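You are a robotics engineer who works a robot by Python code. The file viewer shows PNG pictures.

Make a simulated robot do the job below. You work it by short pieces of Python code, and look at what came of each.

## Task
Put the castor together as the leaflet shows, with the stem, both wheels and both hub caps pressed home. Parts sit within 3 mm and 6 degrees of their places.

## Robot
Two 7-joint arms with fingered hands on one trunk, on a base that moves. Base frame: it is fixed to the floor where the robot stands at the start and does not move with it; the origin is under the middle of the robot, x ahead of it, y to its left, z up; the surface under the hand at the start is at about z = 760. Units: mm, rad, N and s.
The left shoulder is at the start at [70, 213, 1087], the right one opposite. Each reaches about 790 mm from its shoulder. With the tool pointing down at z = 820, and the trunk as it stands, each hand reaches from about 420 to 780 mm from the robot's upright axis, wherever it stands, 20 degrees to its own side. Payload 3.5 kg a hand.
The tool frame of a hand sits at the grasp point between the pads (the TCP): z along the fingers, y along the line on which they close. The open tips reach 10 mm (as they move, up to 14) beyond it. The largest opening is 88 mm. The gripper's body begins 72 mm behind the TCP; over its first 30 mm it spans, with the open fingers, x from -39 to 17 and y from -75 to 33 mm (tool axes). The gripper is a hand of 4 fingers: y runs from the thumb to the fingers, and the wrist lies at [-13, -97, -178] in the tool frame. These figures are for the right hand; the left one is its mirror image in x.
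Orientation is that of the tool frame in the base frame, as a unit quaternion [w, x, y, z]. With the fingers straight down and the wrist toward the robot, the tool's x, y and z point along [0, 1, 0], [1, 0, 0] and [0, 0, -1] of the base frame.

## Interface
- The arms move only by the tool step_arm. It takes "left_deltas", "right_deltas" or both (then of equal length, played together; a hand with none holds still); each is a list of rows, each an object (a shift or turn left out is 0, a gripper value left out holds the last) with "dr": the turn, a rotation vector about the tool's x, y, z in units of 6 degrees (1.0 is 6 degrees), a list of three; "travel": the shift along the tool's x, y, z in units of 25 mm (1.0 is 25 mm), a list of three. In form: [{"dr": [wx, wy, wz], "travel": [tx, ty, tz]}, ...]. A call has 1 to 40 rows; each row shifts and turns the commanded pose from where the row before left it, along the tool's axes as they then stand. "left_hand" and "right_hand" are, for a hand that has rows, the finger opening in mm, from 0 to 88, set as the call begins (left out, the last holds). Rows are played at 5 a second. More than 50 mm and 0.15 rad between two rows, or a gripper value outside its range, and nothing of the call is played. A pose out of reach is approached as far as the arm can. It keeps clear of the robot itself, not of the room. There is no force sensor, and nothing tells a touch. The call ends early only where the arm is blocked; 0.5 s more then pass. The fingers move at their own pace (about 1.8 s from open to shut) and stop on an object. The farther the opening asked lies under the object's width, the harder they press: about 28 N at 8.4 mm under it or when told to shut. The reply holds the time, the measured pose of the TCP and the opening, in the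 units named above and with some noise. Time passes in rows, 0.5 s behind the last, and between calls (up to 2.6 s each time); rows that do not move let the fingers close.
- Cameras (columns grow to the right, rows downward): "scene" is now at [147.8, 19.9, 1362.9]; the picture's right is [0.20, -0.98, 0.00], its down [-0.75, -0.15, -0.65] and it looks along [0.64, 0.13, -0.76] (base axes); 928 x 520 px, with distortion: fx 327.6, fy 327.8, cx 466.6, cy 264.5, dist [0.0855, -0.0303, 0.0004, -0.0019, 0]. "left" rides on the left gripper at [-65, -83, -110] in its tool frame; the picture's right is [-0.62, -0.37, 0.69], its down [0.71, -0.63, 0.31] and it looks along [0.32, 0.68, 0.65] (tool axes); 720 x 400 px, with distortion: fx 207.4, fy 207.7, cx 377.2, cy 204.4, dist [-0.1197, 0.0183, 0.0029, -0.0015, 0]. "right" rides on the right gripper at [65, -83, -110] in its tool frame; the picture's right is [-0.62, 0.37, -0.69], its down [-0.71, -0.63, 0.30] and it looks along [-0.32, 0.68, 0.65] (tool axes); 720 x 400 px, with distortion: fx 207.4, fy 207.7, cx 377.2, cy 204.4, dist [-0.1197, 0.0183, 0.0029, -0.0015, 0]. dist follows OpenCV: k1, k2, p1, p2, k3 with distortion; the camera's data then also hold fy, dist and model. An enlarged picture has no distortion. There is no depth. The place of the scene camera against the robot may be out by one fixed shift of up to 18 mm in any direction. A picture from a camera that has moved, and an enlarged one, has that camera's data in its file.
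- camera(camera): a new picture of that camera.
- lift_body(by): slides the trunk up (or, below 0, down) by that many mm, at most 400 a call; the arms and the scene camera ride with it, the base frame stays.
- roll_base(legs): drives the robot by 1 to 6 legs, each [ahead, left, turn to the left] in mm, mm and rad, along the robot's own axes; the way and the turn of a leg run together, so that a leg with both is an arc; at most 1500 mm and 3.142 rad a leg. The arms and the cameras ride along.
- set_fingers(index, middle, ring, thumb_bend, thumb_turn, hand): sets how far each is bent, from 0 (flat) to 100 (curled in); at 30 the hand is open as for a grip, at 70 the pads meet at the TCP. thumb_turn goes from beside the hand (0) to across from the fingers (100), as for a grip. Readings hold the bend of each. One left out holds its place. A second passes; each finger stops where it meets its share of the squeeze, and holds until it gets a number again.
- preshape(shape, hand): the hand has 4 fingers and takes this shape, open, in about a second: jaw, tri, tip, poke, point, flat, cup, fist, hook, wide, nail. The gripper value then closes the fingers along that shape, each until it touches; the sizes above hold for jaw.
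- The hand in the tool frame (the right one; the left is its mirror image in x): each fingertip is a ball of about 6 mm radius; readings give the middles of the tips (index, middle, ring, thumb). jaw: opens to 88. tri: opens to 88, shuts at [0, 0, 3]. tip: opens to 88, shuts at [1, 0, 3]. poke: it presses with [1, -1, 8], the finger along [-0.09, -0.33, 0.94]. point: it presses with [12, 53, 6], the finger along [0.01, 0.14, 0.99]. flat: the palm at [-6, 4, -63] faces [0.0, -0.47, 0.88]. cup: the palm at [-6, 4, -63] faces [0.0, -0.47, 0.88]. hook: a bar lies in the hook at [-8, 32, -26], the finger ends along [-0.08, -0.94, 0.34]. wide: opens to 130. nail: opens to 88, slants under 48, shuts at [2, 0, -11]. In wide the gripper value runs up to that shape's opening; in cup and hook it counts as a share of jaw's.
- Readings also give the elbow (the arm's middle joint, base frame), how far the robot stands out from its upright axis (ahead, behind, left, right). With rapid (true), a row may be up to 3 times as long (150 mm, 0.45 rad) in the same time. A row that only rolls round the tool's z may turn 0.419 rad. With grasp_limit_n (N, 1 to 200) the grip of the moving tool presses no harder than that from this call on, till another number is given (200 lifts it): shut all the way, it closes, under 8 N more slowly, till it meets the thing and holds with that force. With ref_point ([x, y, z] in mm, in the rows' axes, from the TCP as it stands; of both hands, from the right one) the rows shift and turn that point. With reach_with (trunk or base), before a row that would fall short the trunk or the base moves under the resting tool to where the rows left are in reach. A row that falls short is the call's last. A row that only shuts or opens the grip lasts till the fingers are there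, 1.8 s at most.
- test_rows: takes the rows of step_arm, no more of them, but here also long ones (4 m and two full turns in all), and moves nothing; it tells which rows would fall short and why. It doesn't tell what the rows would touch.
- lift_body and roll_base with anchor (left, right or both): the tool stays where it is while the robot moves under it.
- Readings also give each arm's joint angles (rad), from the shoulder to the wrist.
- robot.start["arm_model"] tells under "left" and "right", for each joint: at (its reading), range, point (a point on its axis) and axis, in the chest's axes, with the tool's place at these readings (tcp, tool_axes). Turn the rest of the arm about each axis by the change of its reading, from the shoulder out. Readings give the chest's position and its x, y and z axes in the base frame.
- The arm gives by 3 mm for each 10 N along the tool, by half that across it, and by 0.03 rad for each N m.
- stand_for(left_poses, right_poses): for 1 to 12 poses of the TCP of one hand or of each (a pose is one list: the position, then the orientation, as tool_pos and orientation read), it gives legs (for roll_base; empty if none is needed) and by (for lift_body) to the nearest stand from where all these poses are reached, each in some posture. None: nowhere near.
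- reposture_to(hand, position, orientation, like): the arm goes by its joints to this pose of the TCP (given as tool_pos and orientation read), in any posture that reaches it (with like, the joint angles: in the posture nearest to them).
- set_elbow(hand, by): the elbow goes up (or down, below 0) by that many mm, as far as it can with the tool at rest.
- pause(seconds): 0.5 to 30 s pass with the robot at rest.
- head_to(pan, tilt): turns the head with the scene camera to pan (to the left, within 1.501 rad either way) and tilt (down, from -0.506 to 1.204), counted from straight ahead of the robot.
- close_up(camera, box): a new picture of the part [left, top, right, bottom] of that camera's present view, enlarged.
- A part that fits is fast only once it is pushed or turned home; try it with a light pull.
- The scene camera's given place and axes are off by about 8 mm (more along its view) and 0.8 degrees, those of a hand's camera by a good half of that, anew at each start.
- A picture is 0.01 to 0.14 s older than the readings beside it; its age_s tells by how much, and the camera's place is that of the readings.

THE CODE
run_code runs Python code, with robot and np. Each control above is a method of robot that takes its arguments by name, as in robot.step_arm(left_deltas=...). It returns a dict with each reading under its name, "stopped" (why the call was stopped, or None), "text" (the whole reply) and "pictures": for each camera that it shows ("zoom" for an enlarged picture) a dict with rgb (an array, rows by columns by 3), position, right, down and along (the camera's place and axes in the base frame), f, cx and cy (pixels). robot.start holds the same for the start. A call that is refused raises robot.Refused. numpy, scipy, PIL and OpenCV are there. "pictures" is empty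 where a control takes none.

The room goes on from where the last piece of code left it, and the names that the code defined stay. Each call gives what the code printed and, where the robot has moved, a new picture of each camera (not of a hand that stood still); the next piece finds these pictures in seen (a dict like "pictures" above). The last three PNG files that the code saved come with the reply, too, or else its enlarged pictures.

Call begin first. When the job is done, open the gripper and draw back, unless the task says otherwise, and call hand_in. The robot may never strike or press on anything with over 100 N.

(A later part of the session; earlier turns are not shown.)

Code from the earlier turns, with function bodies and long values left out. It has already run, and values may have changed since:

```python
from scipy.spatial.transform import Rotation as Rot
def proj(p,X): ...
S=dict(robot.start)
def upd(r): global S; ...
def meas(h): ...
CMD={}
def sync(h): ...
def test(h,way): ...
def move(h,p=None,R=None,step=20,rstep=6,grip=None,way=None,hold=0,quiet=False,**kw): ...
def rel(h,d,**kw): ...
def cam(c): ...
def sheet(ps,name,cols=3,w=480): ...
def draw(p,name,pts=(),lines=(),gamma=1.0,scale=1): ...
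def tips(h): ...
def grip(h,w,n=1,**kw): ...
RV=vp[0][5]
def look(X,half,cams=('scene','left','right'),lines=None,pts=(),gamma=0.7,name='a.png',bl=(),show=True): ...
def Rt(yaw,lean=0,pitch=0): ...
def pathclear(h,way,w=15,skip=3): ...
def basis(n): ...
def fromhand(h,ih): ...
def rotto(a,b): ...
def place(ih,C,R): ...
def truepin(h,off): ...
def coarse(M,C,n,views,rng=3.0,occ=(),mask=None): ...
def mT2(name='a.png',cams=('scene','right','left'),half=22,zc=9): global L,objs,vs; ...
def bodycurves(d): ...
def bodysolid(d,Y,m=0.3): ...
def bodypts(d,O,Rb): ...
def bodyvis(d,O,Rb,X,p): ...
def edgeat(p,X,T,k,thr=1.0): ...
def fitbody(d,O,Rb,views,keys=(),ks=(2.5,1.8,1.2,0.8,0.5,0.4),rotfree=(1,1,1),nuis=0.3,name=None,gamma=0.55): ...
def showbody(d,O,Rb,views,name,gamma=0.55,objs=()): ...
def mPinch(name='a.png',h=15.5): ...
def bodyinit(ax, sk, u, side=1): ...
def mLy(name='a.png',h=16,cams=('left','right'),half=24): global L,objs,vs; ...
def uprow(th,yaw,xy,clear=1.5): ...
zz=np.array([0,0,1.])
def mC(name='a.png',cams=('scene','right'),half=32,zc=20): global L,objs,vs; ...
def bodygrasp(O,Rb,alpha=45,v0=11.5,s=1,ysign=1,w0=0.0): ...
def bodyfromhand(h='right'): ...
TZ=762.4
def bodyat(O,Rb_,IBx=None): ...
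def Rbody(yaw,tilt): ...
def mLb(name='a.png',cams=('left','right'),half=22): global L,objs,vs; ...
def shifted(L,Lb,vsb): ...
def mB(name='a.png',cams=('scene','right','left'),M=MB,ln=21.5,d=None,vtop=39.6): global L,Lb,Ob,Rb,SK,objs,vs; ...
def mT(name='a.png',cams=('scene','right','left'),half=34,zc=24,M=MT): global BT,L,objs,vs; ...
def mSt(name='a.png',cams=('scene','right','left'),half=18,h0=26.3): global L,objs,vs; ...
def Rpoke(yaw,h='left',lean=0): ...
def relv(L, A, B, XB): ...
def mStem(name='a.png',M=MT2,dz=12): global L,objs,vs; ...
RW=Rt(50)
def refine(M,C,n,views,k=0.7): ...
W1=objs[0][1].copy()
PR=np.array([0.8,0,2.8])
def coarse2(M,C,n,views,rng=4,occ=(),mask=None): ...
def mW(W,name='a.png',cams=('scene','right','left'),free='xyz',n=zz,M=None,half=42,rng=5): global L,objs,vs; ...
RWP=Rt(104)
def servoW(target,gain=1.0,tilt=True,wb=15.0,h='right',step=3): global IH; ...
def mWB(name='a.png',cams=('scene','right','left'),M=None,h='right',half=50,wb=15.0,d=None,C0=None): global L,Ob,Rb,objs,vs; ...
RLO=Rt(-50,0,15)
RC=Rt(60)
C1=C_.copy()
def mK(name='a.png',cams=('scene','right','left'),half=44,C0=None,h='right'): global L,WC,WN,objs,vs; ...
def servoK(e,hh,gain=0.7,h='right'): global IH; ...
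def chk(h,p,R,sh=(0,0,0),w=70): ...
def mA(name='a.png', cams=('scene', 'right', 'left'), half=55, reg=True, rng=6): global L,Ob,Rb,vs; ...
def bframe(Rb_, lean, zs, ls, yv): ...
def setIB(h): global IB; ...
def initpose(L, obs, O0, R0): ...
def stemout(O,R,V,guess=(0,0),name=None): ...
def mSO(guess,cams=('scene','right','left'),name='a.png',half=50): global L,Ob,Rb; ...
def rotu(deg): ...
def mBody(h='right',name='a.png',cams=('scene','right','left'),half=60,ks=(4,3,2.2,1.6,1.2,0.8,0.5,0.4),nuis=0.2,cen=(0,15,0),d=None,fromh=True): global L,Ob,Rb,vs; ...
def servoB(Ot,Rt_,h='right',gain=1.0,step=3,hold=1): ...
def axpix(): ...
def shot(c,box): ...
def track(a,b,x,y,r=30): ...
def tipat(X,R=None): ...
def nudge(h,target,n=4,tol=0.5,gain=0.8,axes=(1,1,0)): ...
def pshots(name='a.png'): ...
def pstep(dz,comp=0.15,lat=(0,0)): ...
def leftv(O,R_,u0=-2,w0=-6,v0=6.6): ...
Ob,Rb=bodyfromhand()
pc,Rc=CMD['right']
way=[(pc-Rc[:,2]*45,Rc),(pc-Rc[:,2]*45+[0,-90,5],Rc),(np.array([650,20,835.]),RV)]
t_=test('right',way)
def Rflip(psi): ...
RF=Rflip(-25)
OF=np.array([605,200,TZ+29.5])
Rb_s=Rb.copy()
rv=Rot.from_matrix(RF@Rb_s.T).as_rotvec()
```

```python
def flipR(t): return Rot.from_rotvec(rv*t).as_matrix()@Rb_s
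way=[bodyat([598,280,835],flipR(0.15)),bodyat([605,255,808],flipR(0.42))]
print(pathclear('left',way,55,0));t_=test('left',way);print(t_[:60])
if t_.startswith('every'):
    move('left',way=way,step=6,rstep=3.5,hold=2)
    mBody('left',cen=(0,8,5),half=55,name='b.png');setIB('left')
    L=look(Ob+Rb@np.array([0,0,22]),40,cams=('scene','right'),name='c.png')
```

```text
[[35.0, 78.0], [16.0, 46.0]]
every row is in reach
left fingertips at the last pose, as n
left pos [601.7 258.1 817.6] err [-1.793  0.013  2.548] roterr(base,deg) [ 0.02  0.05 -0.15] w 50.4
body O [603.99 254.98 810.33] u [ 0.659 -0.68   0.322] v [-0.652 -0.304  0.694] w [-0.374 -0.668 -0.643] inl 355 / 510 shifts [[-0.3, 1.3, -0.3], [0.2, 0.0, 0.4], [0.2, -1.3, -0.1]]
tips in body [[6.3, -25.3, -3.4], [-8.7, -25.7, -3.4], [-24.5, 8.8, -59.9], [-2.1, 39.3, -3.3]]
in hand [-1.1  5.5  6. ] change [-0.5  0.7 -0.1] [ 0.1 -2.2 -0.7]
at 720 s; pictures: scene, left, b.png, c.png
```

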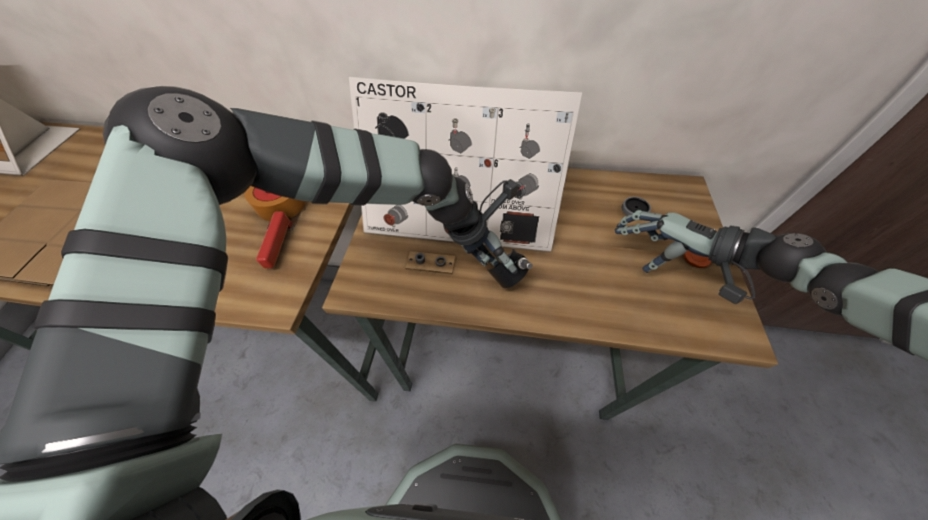

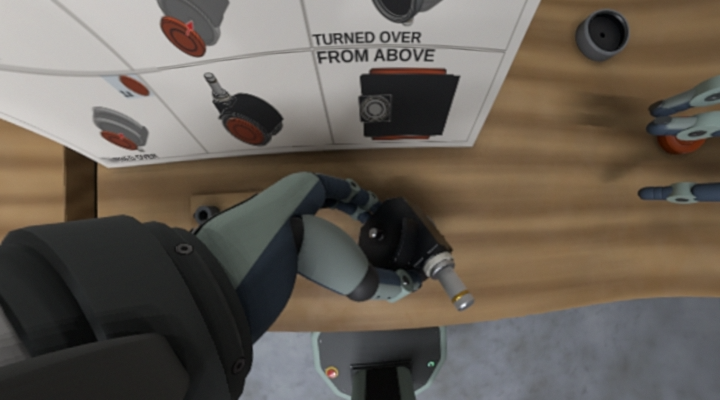

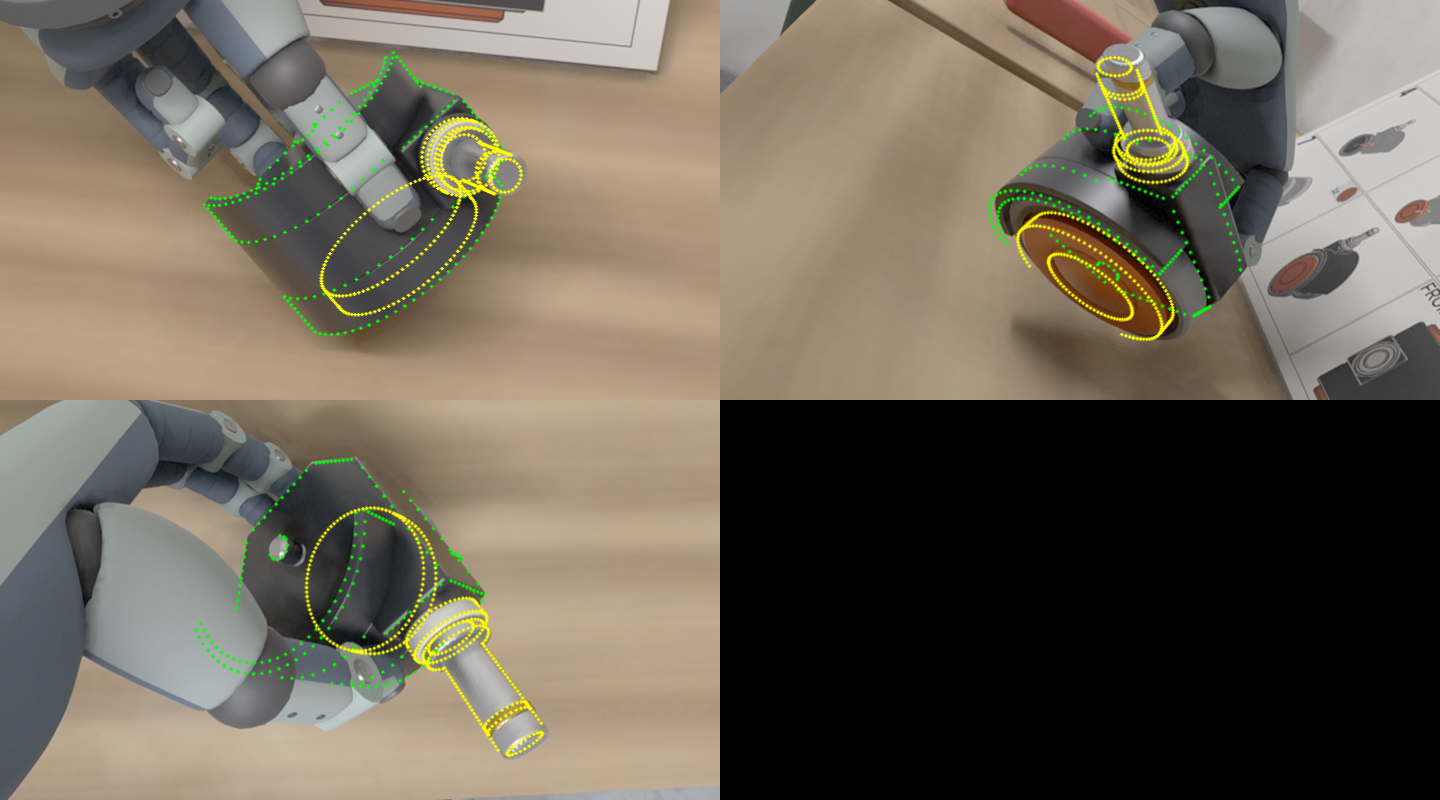

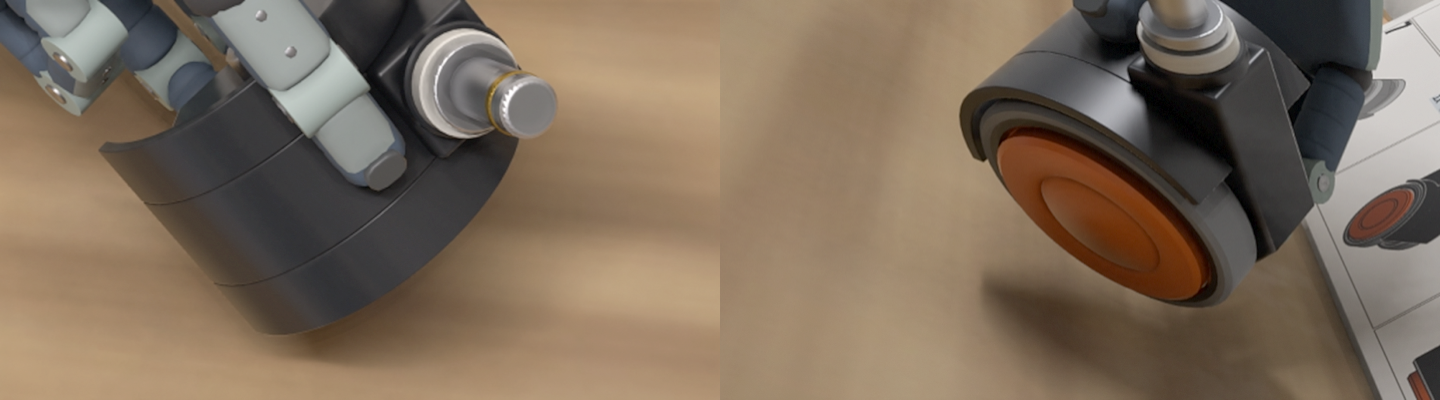

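```python
way=[bodyat([605,230,804],flipR(0.7)),bodyat(OF+[0,0,7],RF)]
print(pathclear('left',way,55,0));t_=test('left',way);print(t_[:60])
if t_.startswith('every'):
    move('left',way=way[:1],step=6,rstep=3.5,hold=1)
    Ob,Rb=bodyfromhand('left');L=look(Ob+Rb@np.array([0,0,22]),40,cams=('right',),name='a.png')
    move('left',way=way[1:],step=6,rstep=3.5,hold=2)
    mBody('left',cen=(0,8,5),half=55,name='b.png');setIB('left')
    L=look(Ob+Rb@np.array([0,0,22]),34,cams=('scene','right'),name='c.png')
```

```text
[[16.0, 43.0], [24.0, 45.0]]
every row is in reach
left fingertips at the last pose, as n
left pos [599.8 231.8 812.2] err [-1.57  -1.265  1.471] roterr(base,deg) [ 0.04 -0.11 -0.32] w 51.6
left pos [600.6 201.7 806.5] err [ 0.133 -1.832  1.698] roterr(base,deg) [ 0.1  -0.15 -0.42] w 51.3
body O [604.64 197.82 803.39] u [-0.437 -0.899 -0.015] v [-0.899  0.437  0.002] w [ 0.005  0.015 -1.   ] inl 382 / 488 shifts [[0.6, 0.2, 0.3], [-0.3, 0.1, -0.1], [-0.4, -0.3, -0.1]]
tips in body [[5.6, -25.6, -0.8], [-9.4, -25.9, -0.6], [-25.6, 8.9, -56.7], [-1.7, 38.6, -1.0]]
in hand [-1.7  5.3  3.2] change [-0.6 -0.3 -2.8] [-0.2 -0.7  0.5]
at 725 s; pictures: scene, left, a.png, b.png, c.png
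```

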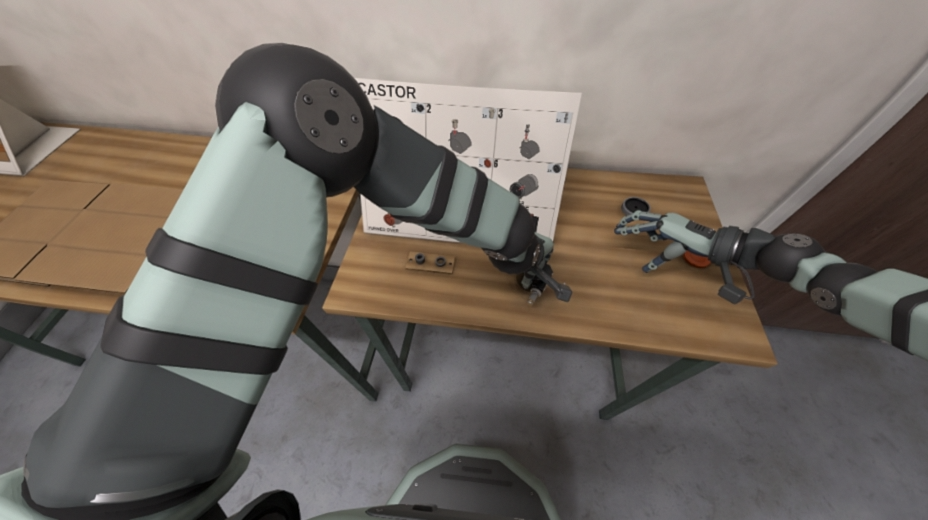

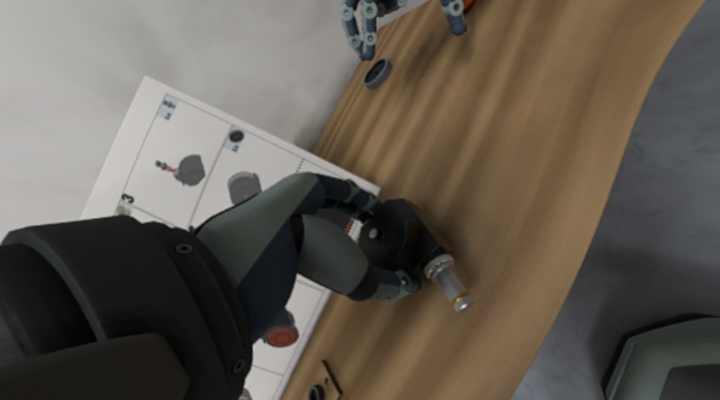

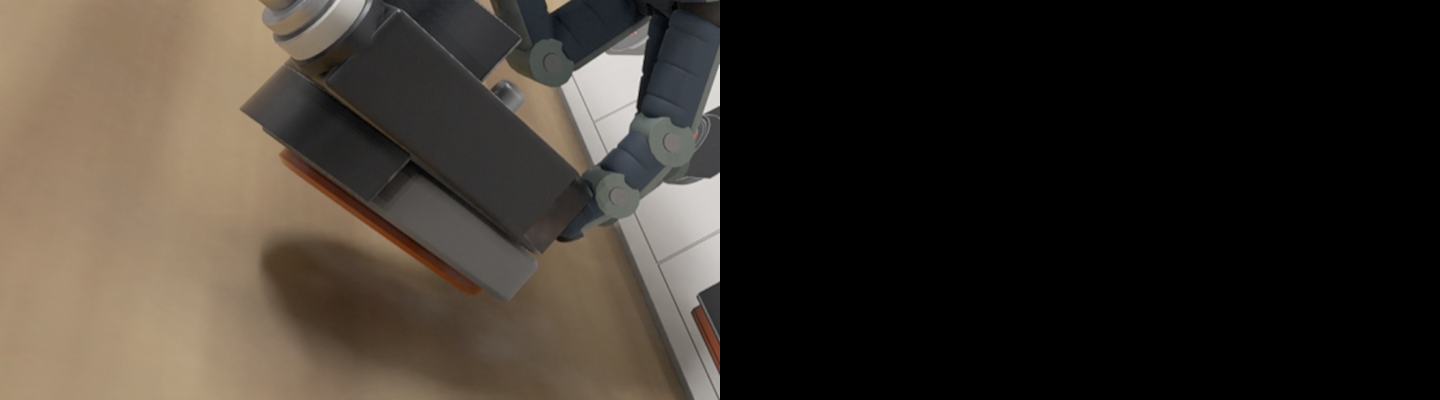

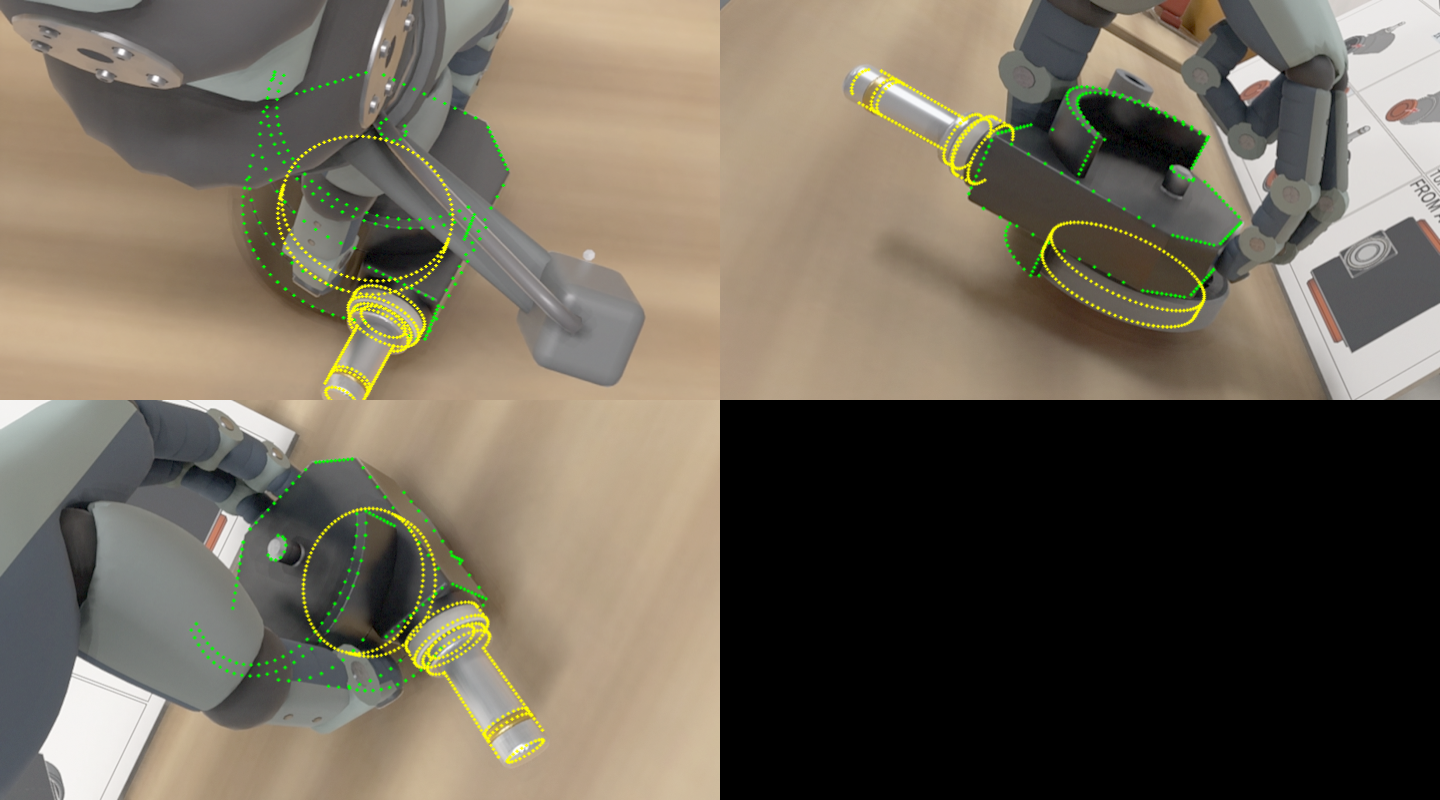

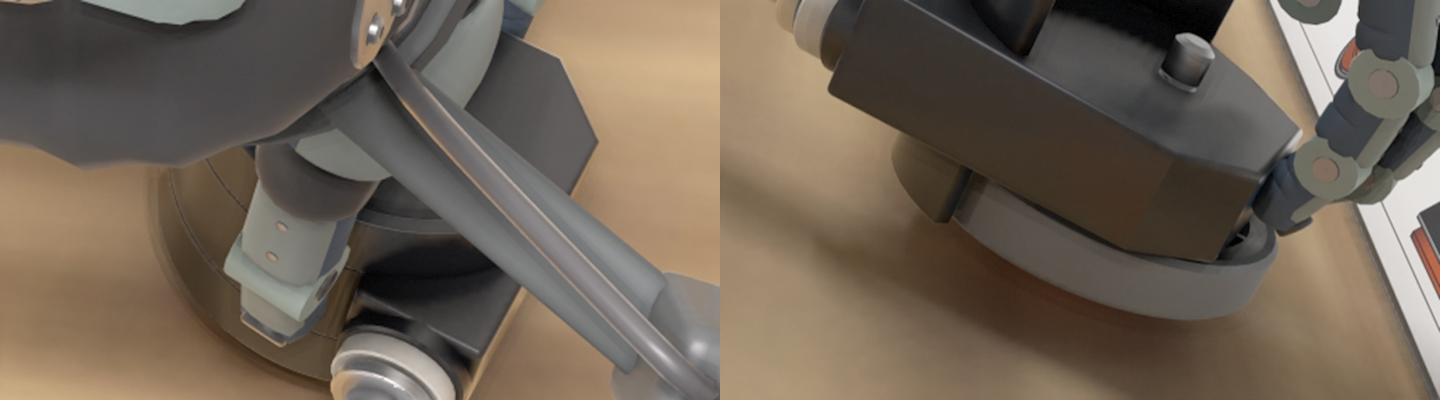

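```python
rel('left',[0,0,28],step=5,hold=3)
Ob,Rb=bodyfromhand('left')
L=look(Ob+Rb@np.array([0,10,28]),52,cams=('right',),name='c.png')
```

```text
left pos [599.9 201.  834.5] err [-0.567 -2.532  1.698] roterr(base,deg) [-0.12 -0.02 -0.33] w 51.3
at 727 s; pictures: scene, left, c.png
```

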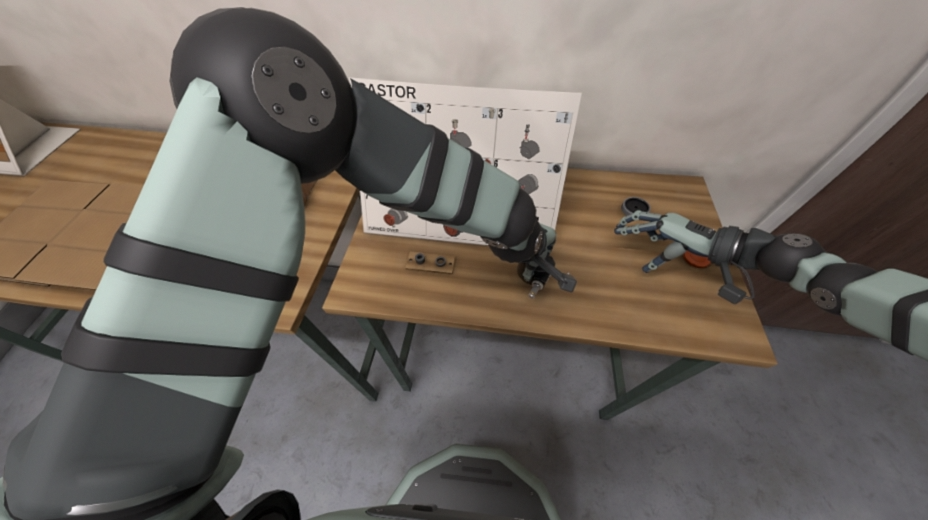

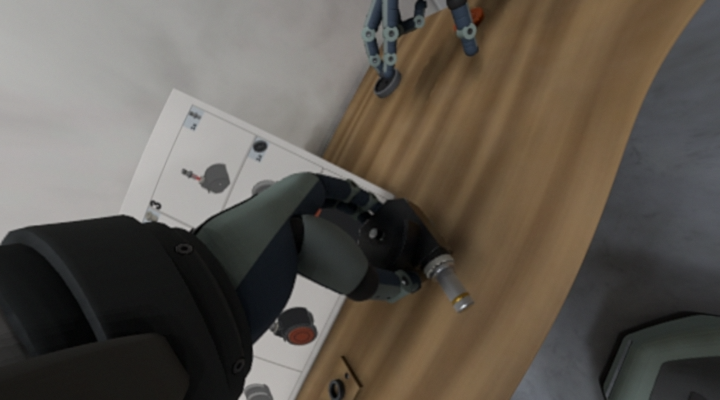

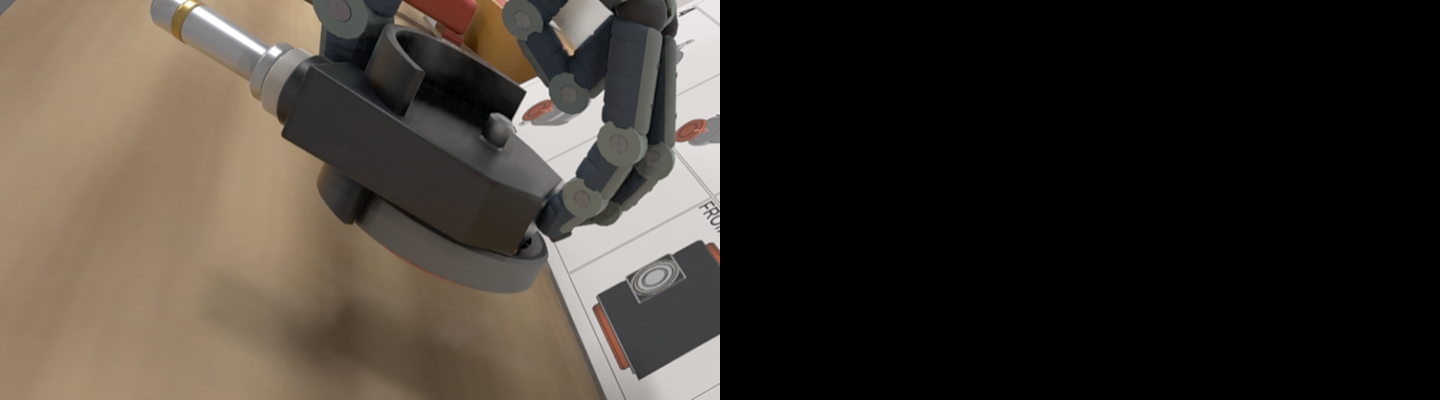

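```python
dR=rotto(Rb[:,2],-zz);pc,Rc=CMD['left']
move('left',pc+[0,0,-33],dR@Rc,step=5,hold=2)
Ob,Rb=bodyfromhand('left')
u_,v_=proj(cam('right'),Ob);BX=[int(u_-54),int(v_-30),int(u_+54),int(v_+30)]
a0=shot('right',BX);x_,y_=proj(a0,Ob+Rb@np.array([0,0,-18]));k=a0['f']/np.linalg.norm(a0['position']-Ob)
prev=0
for i in range(6):
    rel('left',[0,0,-1.7],step=1,hold=2,quiet=True)
    a1=shot('right',BX);tr=track(a0,a1,x_,y_,22);d=np.hypot(*tr[:2])/k
    print(meas('left')[0],(meas('left')[0]-CMD['left'][0]).round(1),tr,round(d,2))
    if i>0 and d-prev<0.35: break
    prev=d
sheet([draw(a0,None,gamma=0.7),draw(a1,None,gamma=0.7)],'a.png',2,720)
```

```text
left pos [598.6 203.9 801.1] err [-1.867  0.368  1.298] roterr(base,deg) [ 0.34 -0.14 -0.42] w 51.3
[599.  203.  800.7] [-1.5 -0.5  2.6] [ 3.49 11.74  1.  ] 3.01
[598.3 203.1 797.7] [-2.2 -0.4  1.3] [-2.31 21.09  1.  ] 5.22
[598.7 201.2 797. ] [-1.8 -2.3  2.3] [-6.52 29.02  0.99] 7.32
[598.4 202.3 795.1] [-2.1 -1.2  2.1] [-12.61  35.62   0.99] 9.3
[598.8 202.2 794.8] [-1.7 -1.3  3.5] [-12.16  36.16   1.  ] 9.39
at 734 s; pictures: scene, left, a.png
```

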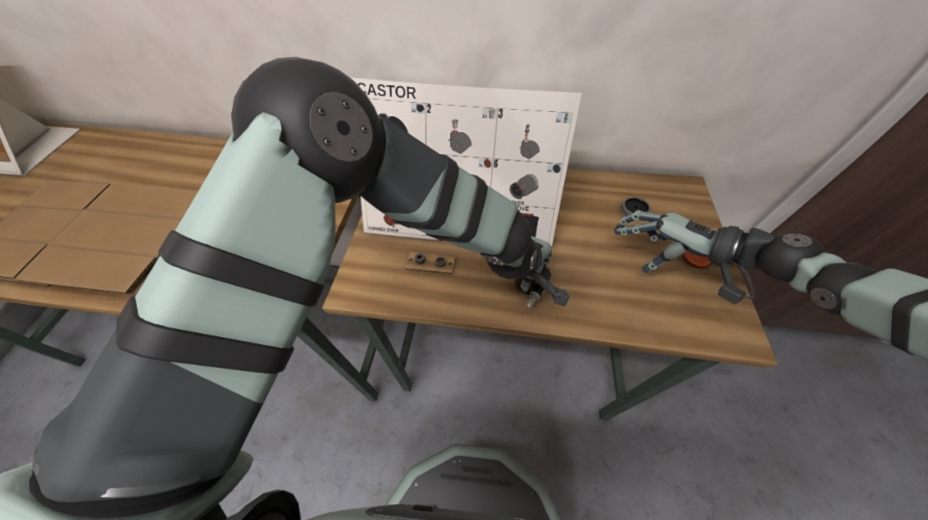

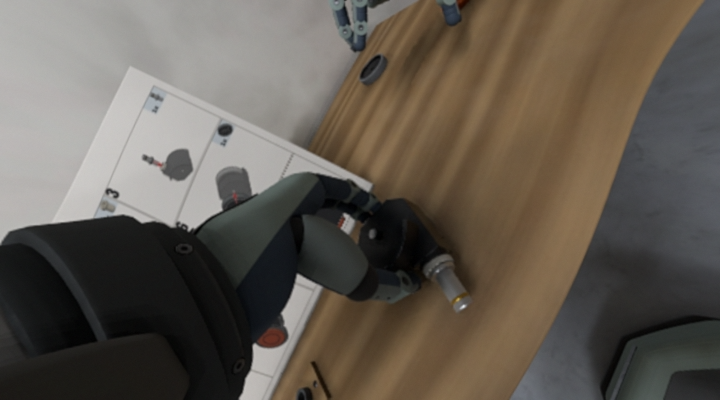

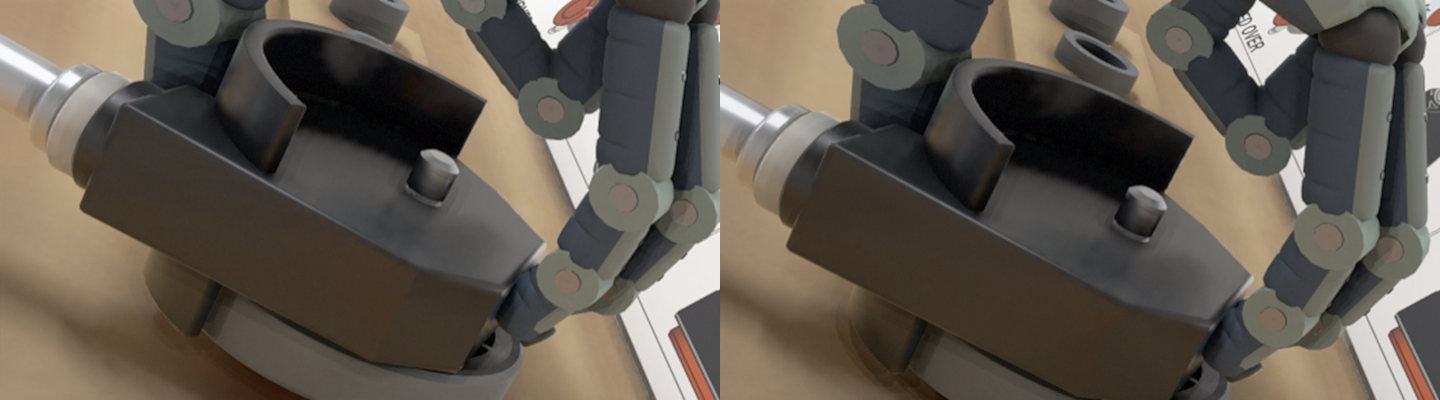

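```python
rel('left',[0,0,0.8],step=1,hold=1,quiet=True)
grip('left',58,3);a2=shot('right',BX);print(track(a0,a2,x_,y_,22))
grip('left',70,2);a3=shot('right',BX);print(track(a0,a3,x_,y_,22))
sheet([draw(a2,None,gamma=0.7),draw(a3,None,gamma=0.7)],'a.png',2,720)
mBody('left',cen=(0,8,5),half=55,name='b.png')
```

```text
left w 57.4 [[-6.7, 34.3, 4.3], [7.4, 34.4, 3.2], [21.1, -5.5, -48.1], [-0.9, -36.6, 1.8]] [44.0, 44.0, 96.0, 44.0, 99.0]
[-14.15  34.24   1.  ]
left w 69.3 [[-7.0, 40.7, 4.4], [7.0, 40.9, 3.4], [20.8, -6.6, -47.4], [-0.2, -41.9, 1.9]] [38.0, 39.0, 95.0, 39.0, 99.0]
[-14.16  34.23   0.99]
body O [603.19 197.92 791.59] u [-0.44  -0.898  0.008] v [-0.898  0.44  -0.001] w [-0.003 -0.007 -1.   ] inl 367 / 492 shifts [[0.3, 0.1, 0.1], [-0.8, 0.2, -0.0], [0.5, -0.3, -0.0]]
tips in body [[5.1, -34.9, 0.2], [-9.0, -35.0, -0.4], [-23.8, 13.3, -50.2], [-1.4, 47.8, -0.9]]
at 737 s; pictures: scene, left, a.png, b.png
```

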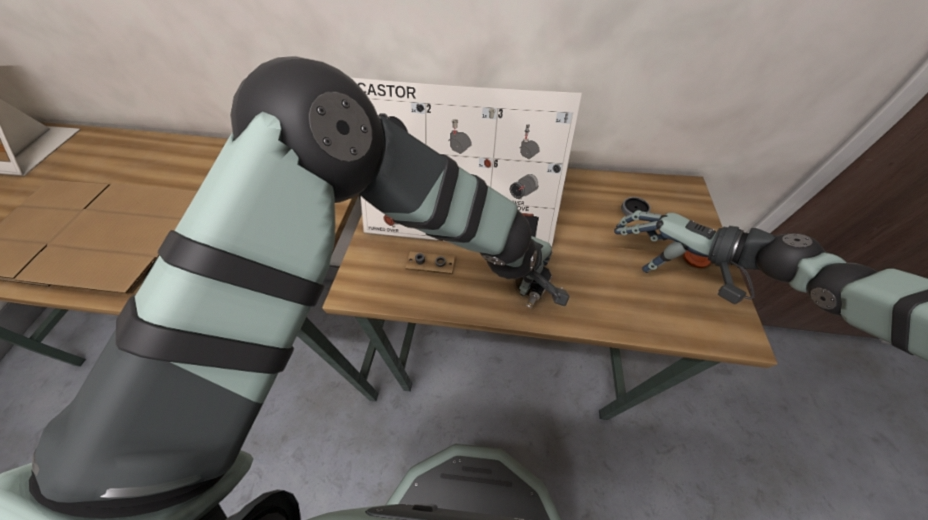

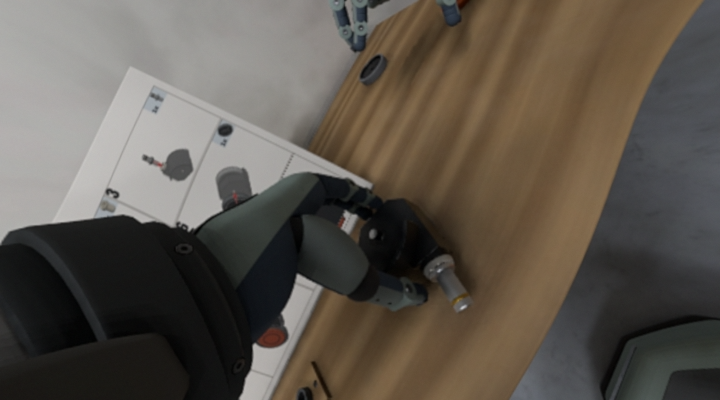

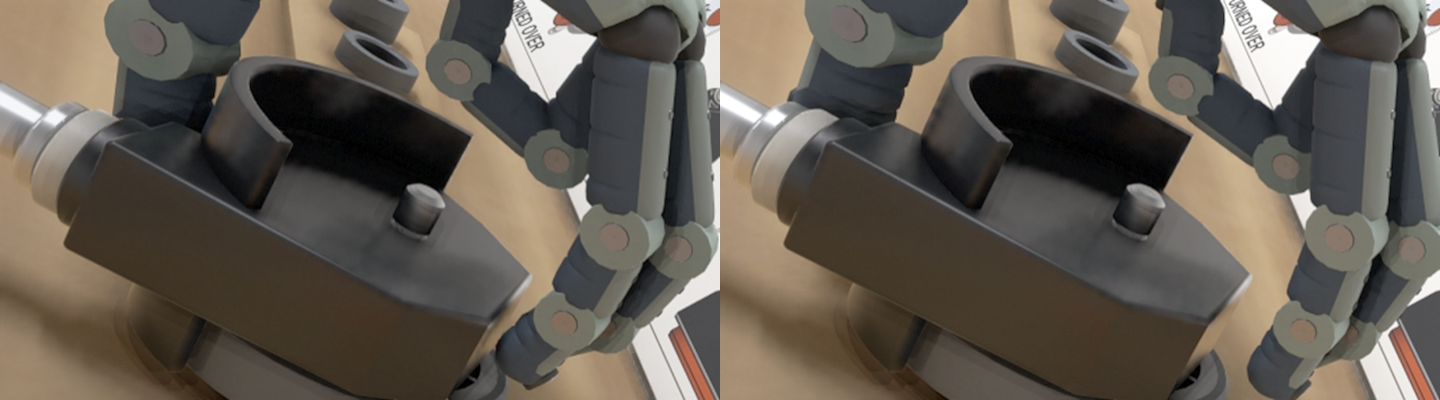

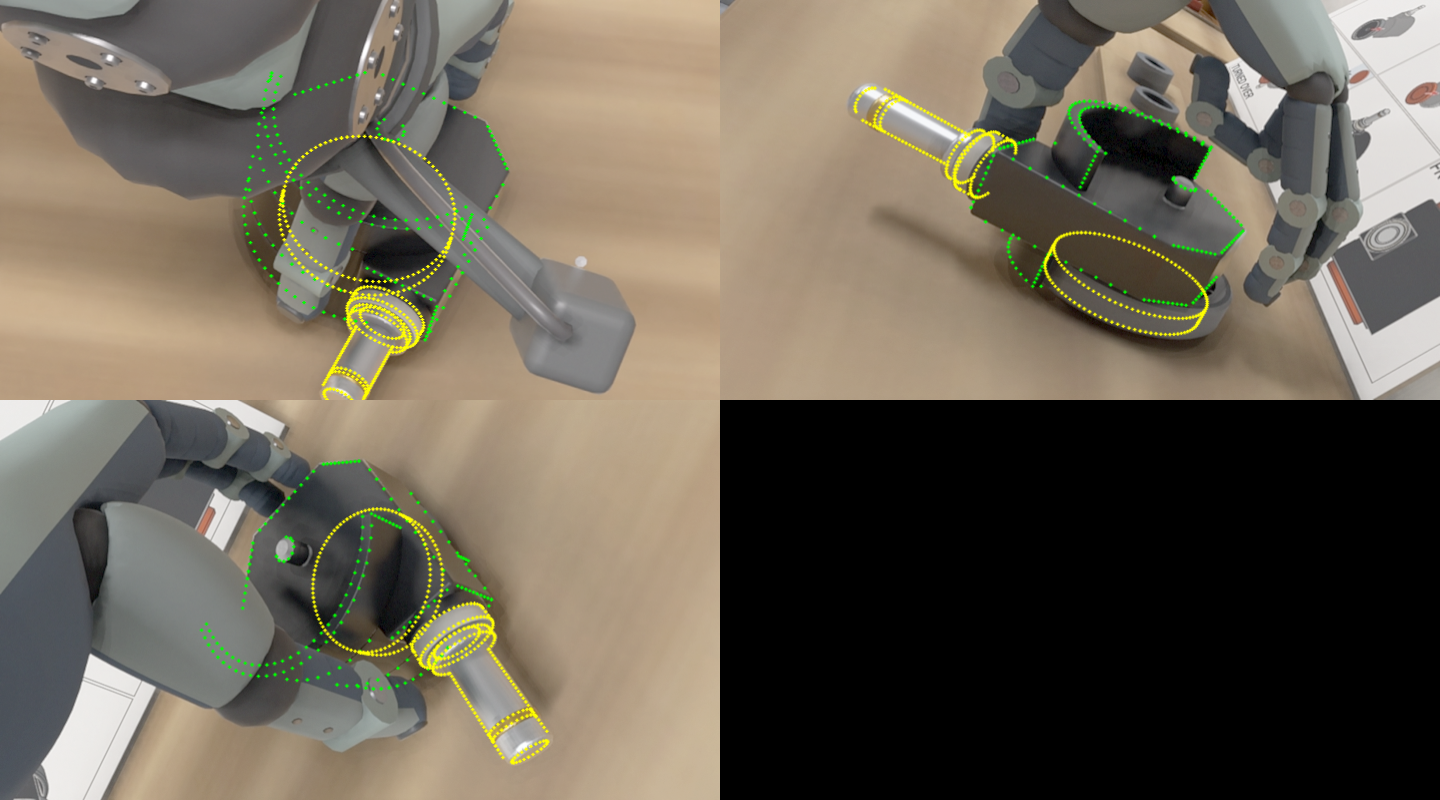

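```python
rel('left',[0,0,60],step=6,quiet=True)
wl=[(np.array([590,330,915.]),Rt(-45,-10)),(np.array([590,440,915.]),Rt(-45,-10))]
print(pathclear('left',wl,70,0));t_=test('left',wl);print(t_[:50])
if t_.startswith('every'): move('left',way=wl)
way=[(np.array([640,60,900.]),Rt(40,10))]
print(pathclear('right',way,80,0));t_=test('right',way);print(t_[:50])
if t_.startswith('every'): move('right',way=way)
print(S['robot x, y, heading'],S['stands out'])
mBody(None,fromh=False,cen=(5,15,0),half=60,name='b.png')
print(W1,RW.round(2),PR if 'PR' in globals() else None,RWP.round(2),RLO.round(2),RC.round(2),C1)
```

```text
[[79.0, 69.0], [141.0, 117.0]]
every row is in reach
left fingertips at the last 
left pos [588.7 440.7 916.6] err [-1.3  0.7  1.6] roterr(base,deg) [-0.08  0.03  0.1 ] w 69.3
[[40.0, 58.0]]
every row is in reach
right fingertips at the last
right pos [639.9  60.8 903. ] err [-0.1  0.8  3. ] roterr(base,deg) [ 0.25 -0.22 -0.54] w 81.3
[99.2, 281.8, -0.005] [603.0, 265.0, 461.0, 489.0]
body O [603.8  197.4  792.49] u [-0.44  -0.898  0.006] v [-0.898  0.44  -0.008] w [ 0.005 -0.009 -1.   ] inl 418 / 583 shifts [[1.2, 0.1, 0.4], [-1.3, 0.3, -0.6], [0.2, -0.4, 0.2]]
[731.183  55.562 777.068] [[-0.77  0.64  0.  ]
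 [ 0.64  0.77  0.  ]
 [ 0.    0.   -1.  ]] [0.8 0.  2.8] [[-0.97 -0.24  0.  ]
 [-0.24  0.97  0.  ]
 [ 0.    0.   -1.  ]] [[ 0.77  0.62  0.17]
 [ 0.64 -0.74 -0.2 ]
 [ 0.    0.26 -0.97]] [[-0.87  0.5   0.  ]
 [ 0.5   0.87  0.  ]
 [ 0.    0.   -1.  ]] [549.81   58.119 771.385]
at 744 s; pictures: scene, right, left, b.png
```

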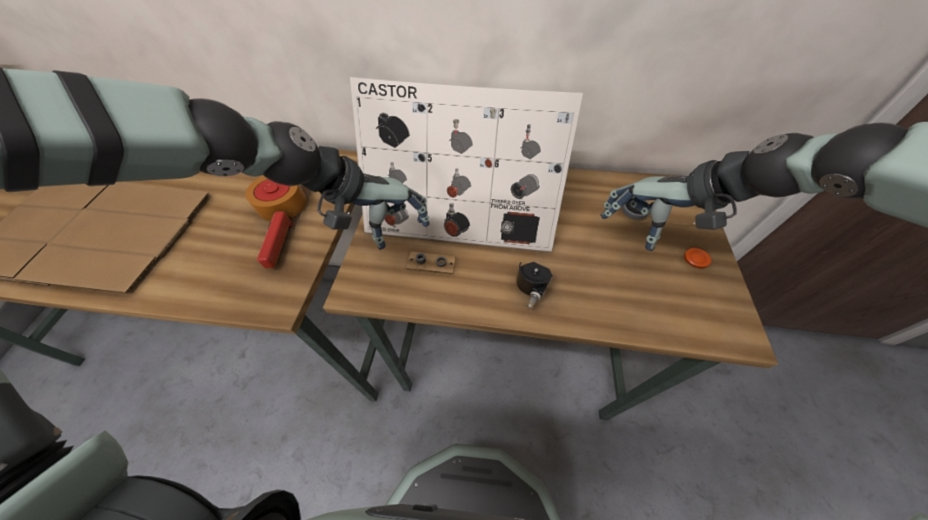

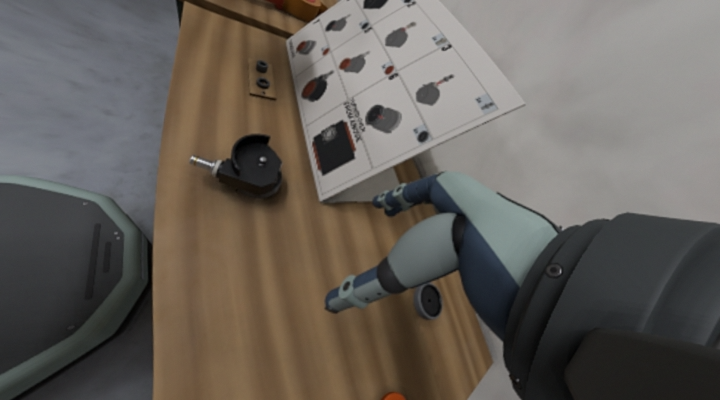

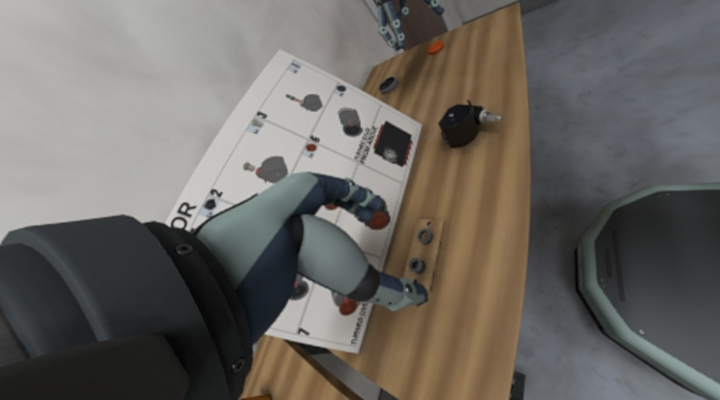

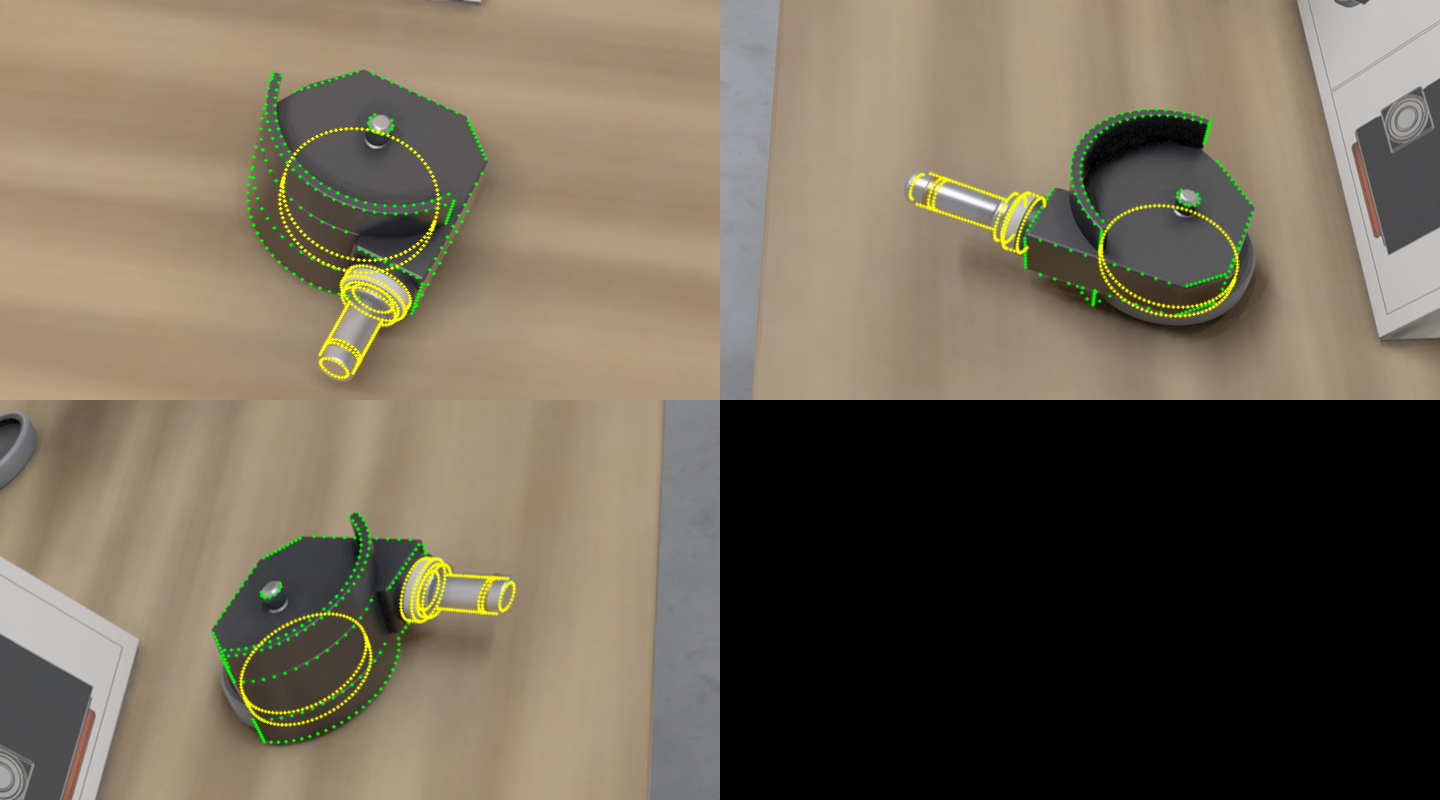

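```python
pinchyaw=np.degrees(np.arctan2(*(Rb@np.array([np.cos(np.radians(12)),np.sin(np.radians(12)),0]))[1::-1]))%180;print(pinchyaw)
for bx,by in ((99,180),(120,150),(130,180),(130,110)):
    s_=np.array([bx-99.2,by-281.8,0])
    print(bx,by,'W2',[chk('right',[824,-45,775],Rt(y),s_)[:2] for y in (10,30,50)],'C2',chk('right',[700,-140,770],Rt(20),s_)[:2],'ins',[chk('right',[604,197,z],Rt(pinchyaw),s_)[:2] for z in (815,870)],'poke',[chk('left',[604,197,830],Rpoke(y),s_)[:2] for y in (-70,-90)],'obs',chk('left',[600,330,860],RLO,s_)[:2])
```

```text
51.883223384020255
99 180 W2 [(0.0, 0.58), (0.012, 0.18), (0.147, 0.01)] C2 (0.0, 1.08) ins [(0.0, 0.74), (0.0, 0.75)] poke [(0.001, 0.79), (0.001, 0.92)] obs (0.001, 0.49)
120 150 W2 [(0.001, 0.66), (0.001, 0.66), (0.021, 0.22)] C2 (0.002, 0.97) ins [(0.002, 0.69), (0.0, 0.68)] poke [(0.0, 0.68), (0.002, 0.93)] obs (0.0, 0.43)
130 180 W2 [(0.0, 0.73), (0.0, 0.75), (0.004, 0.16)] C2 (0.0, 0.97) ins [(0.0, 0.65), (0.0, 0.61)] poke [(0.0, 0.65), (0.0, 0.89)] obs (0.0, 0.36)
130 110 W2 [(0.001, 0.64), (0.0, 0.64), (0.001, 0.45)] C2 (0.0, 0.88) ins [(0.0, 0.58), (0.002, 0.58)] poke [(0.0, 0.64), (0.0, 0.89)] obs (0.001, 0.44)
at 744 s; pictures: none, as the robot has not moved
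```

```python
upd(robot.roll_base(legs=[[14,-132,0]]))
sync('left');sync('right');print(S['robot x, y, heading'],meas('left')[0],meas('right')[0])
upd(robot.head_to(pan=-0.1,tilt=0.95))
upd(robot.preshape(shape='tip',hand='right'))
RW2=Rt(20)
W2=np.array([823.8,-45.4,777.3])
way=[(W2+[-15,-5,70],RW2)]
print(pathclear('right',way,80,0));t_=test('right',way);print(t_[:50])
if t_.startswith('every'): move('right',way=way,grip=78,hold=2,grasp_limit_n=4)
W2,n2=mW(W2,name='b.png',rng=7)
print(W2,S['right_fingertips'])
```

```text
[116.6, 150.9, -0.003] [601.4 310.8 917.2] [653.8 -69.9 902.9]
[[75.0, 141.0]]
every row is in reach
right fingertips at the last
right pos [811.5 -50.7 847.9] err [ 2.7 -0.3  0.6] roterr(base,deg) [-0.13 -0.19 -0.05] w 78.3
 obj 0 C [825.65 -44.67 776.38] n [0. 0. 1.] inl ['280/347', '307/363', '231/315']
 view shifts [[-0.0, -0.0, -0.0], [0.1, 0.0, 0.0], [-0.0, -0.0, 0.0]]
[825.649 -44.669 776.382] [[-0.2, 44.9, 3.3], [-7.5, -3.0, -40.3], [-21.0, -6.4, -46.3], [-0.8, -46.8, 1.3]]
at 752 s; pictures: scene, right, left, b.png
```

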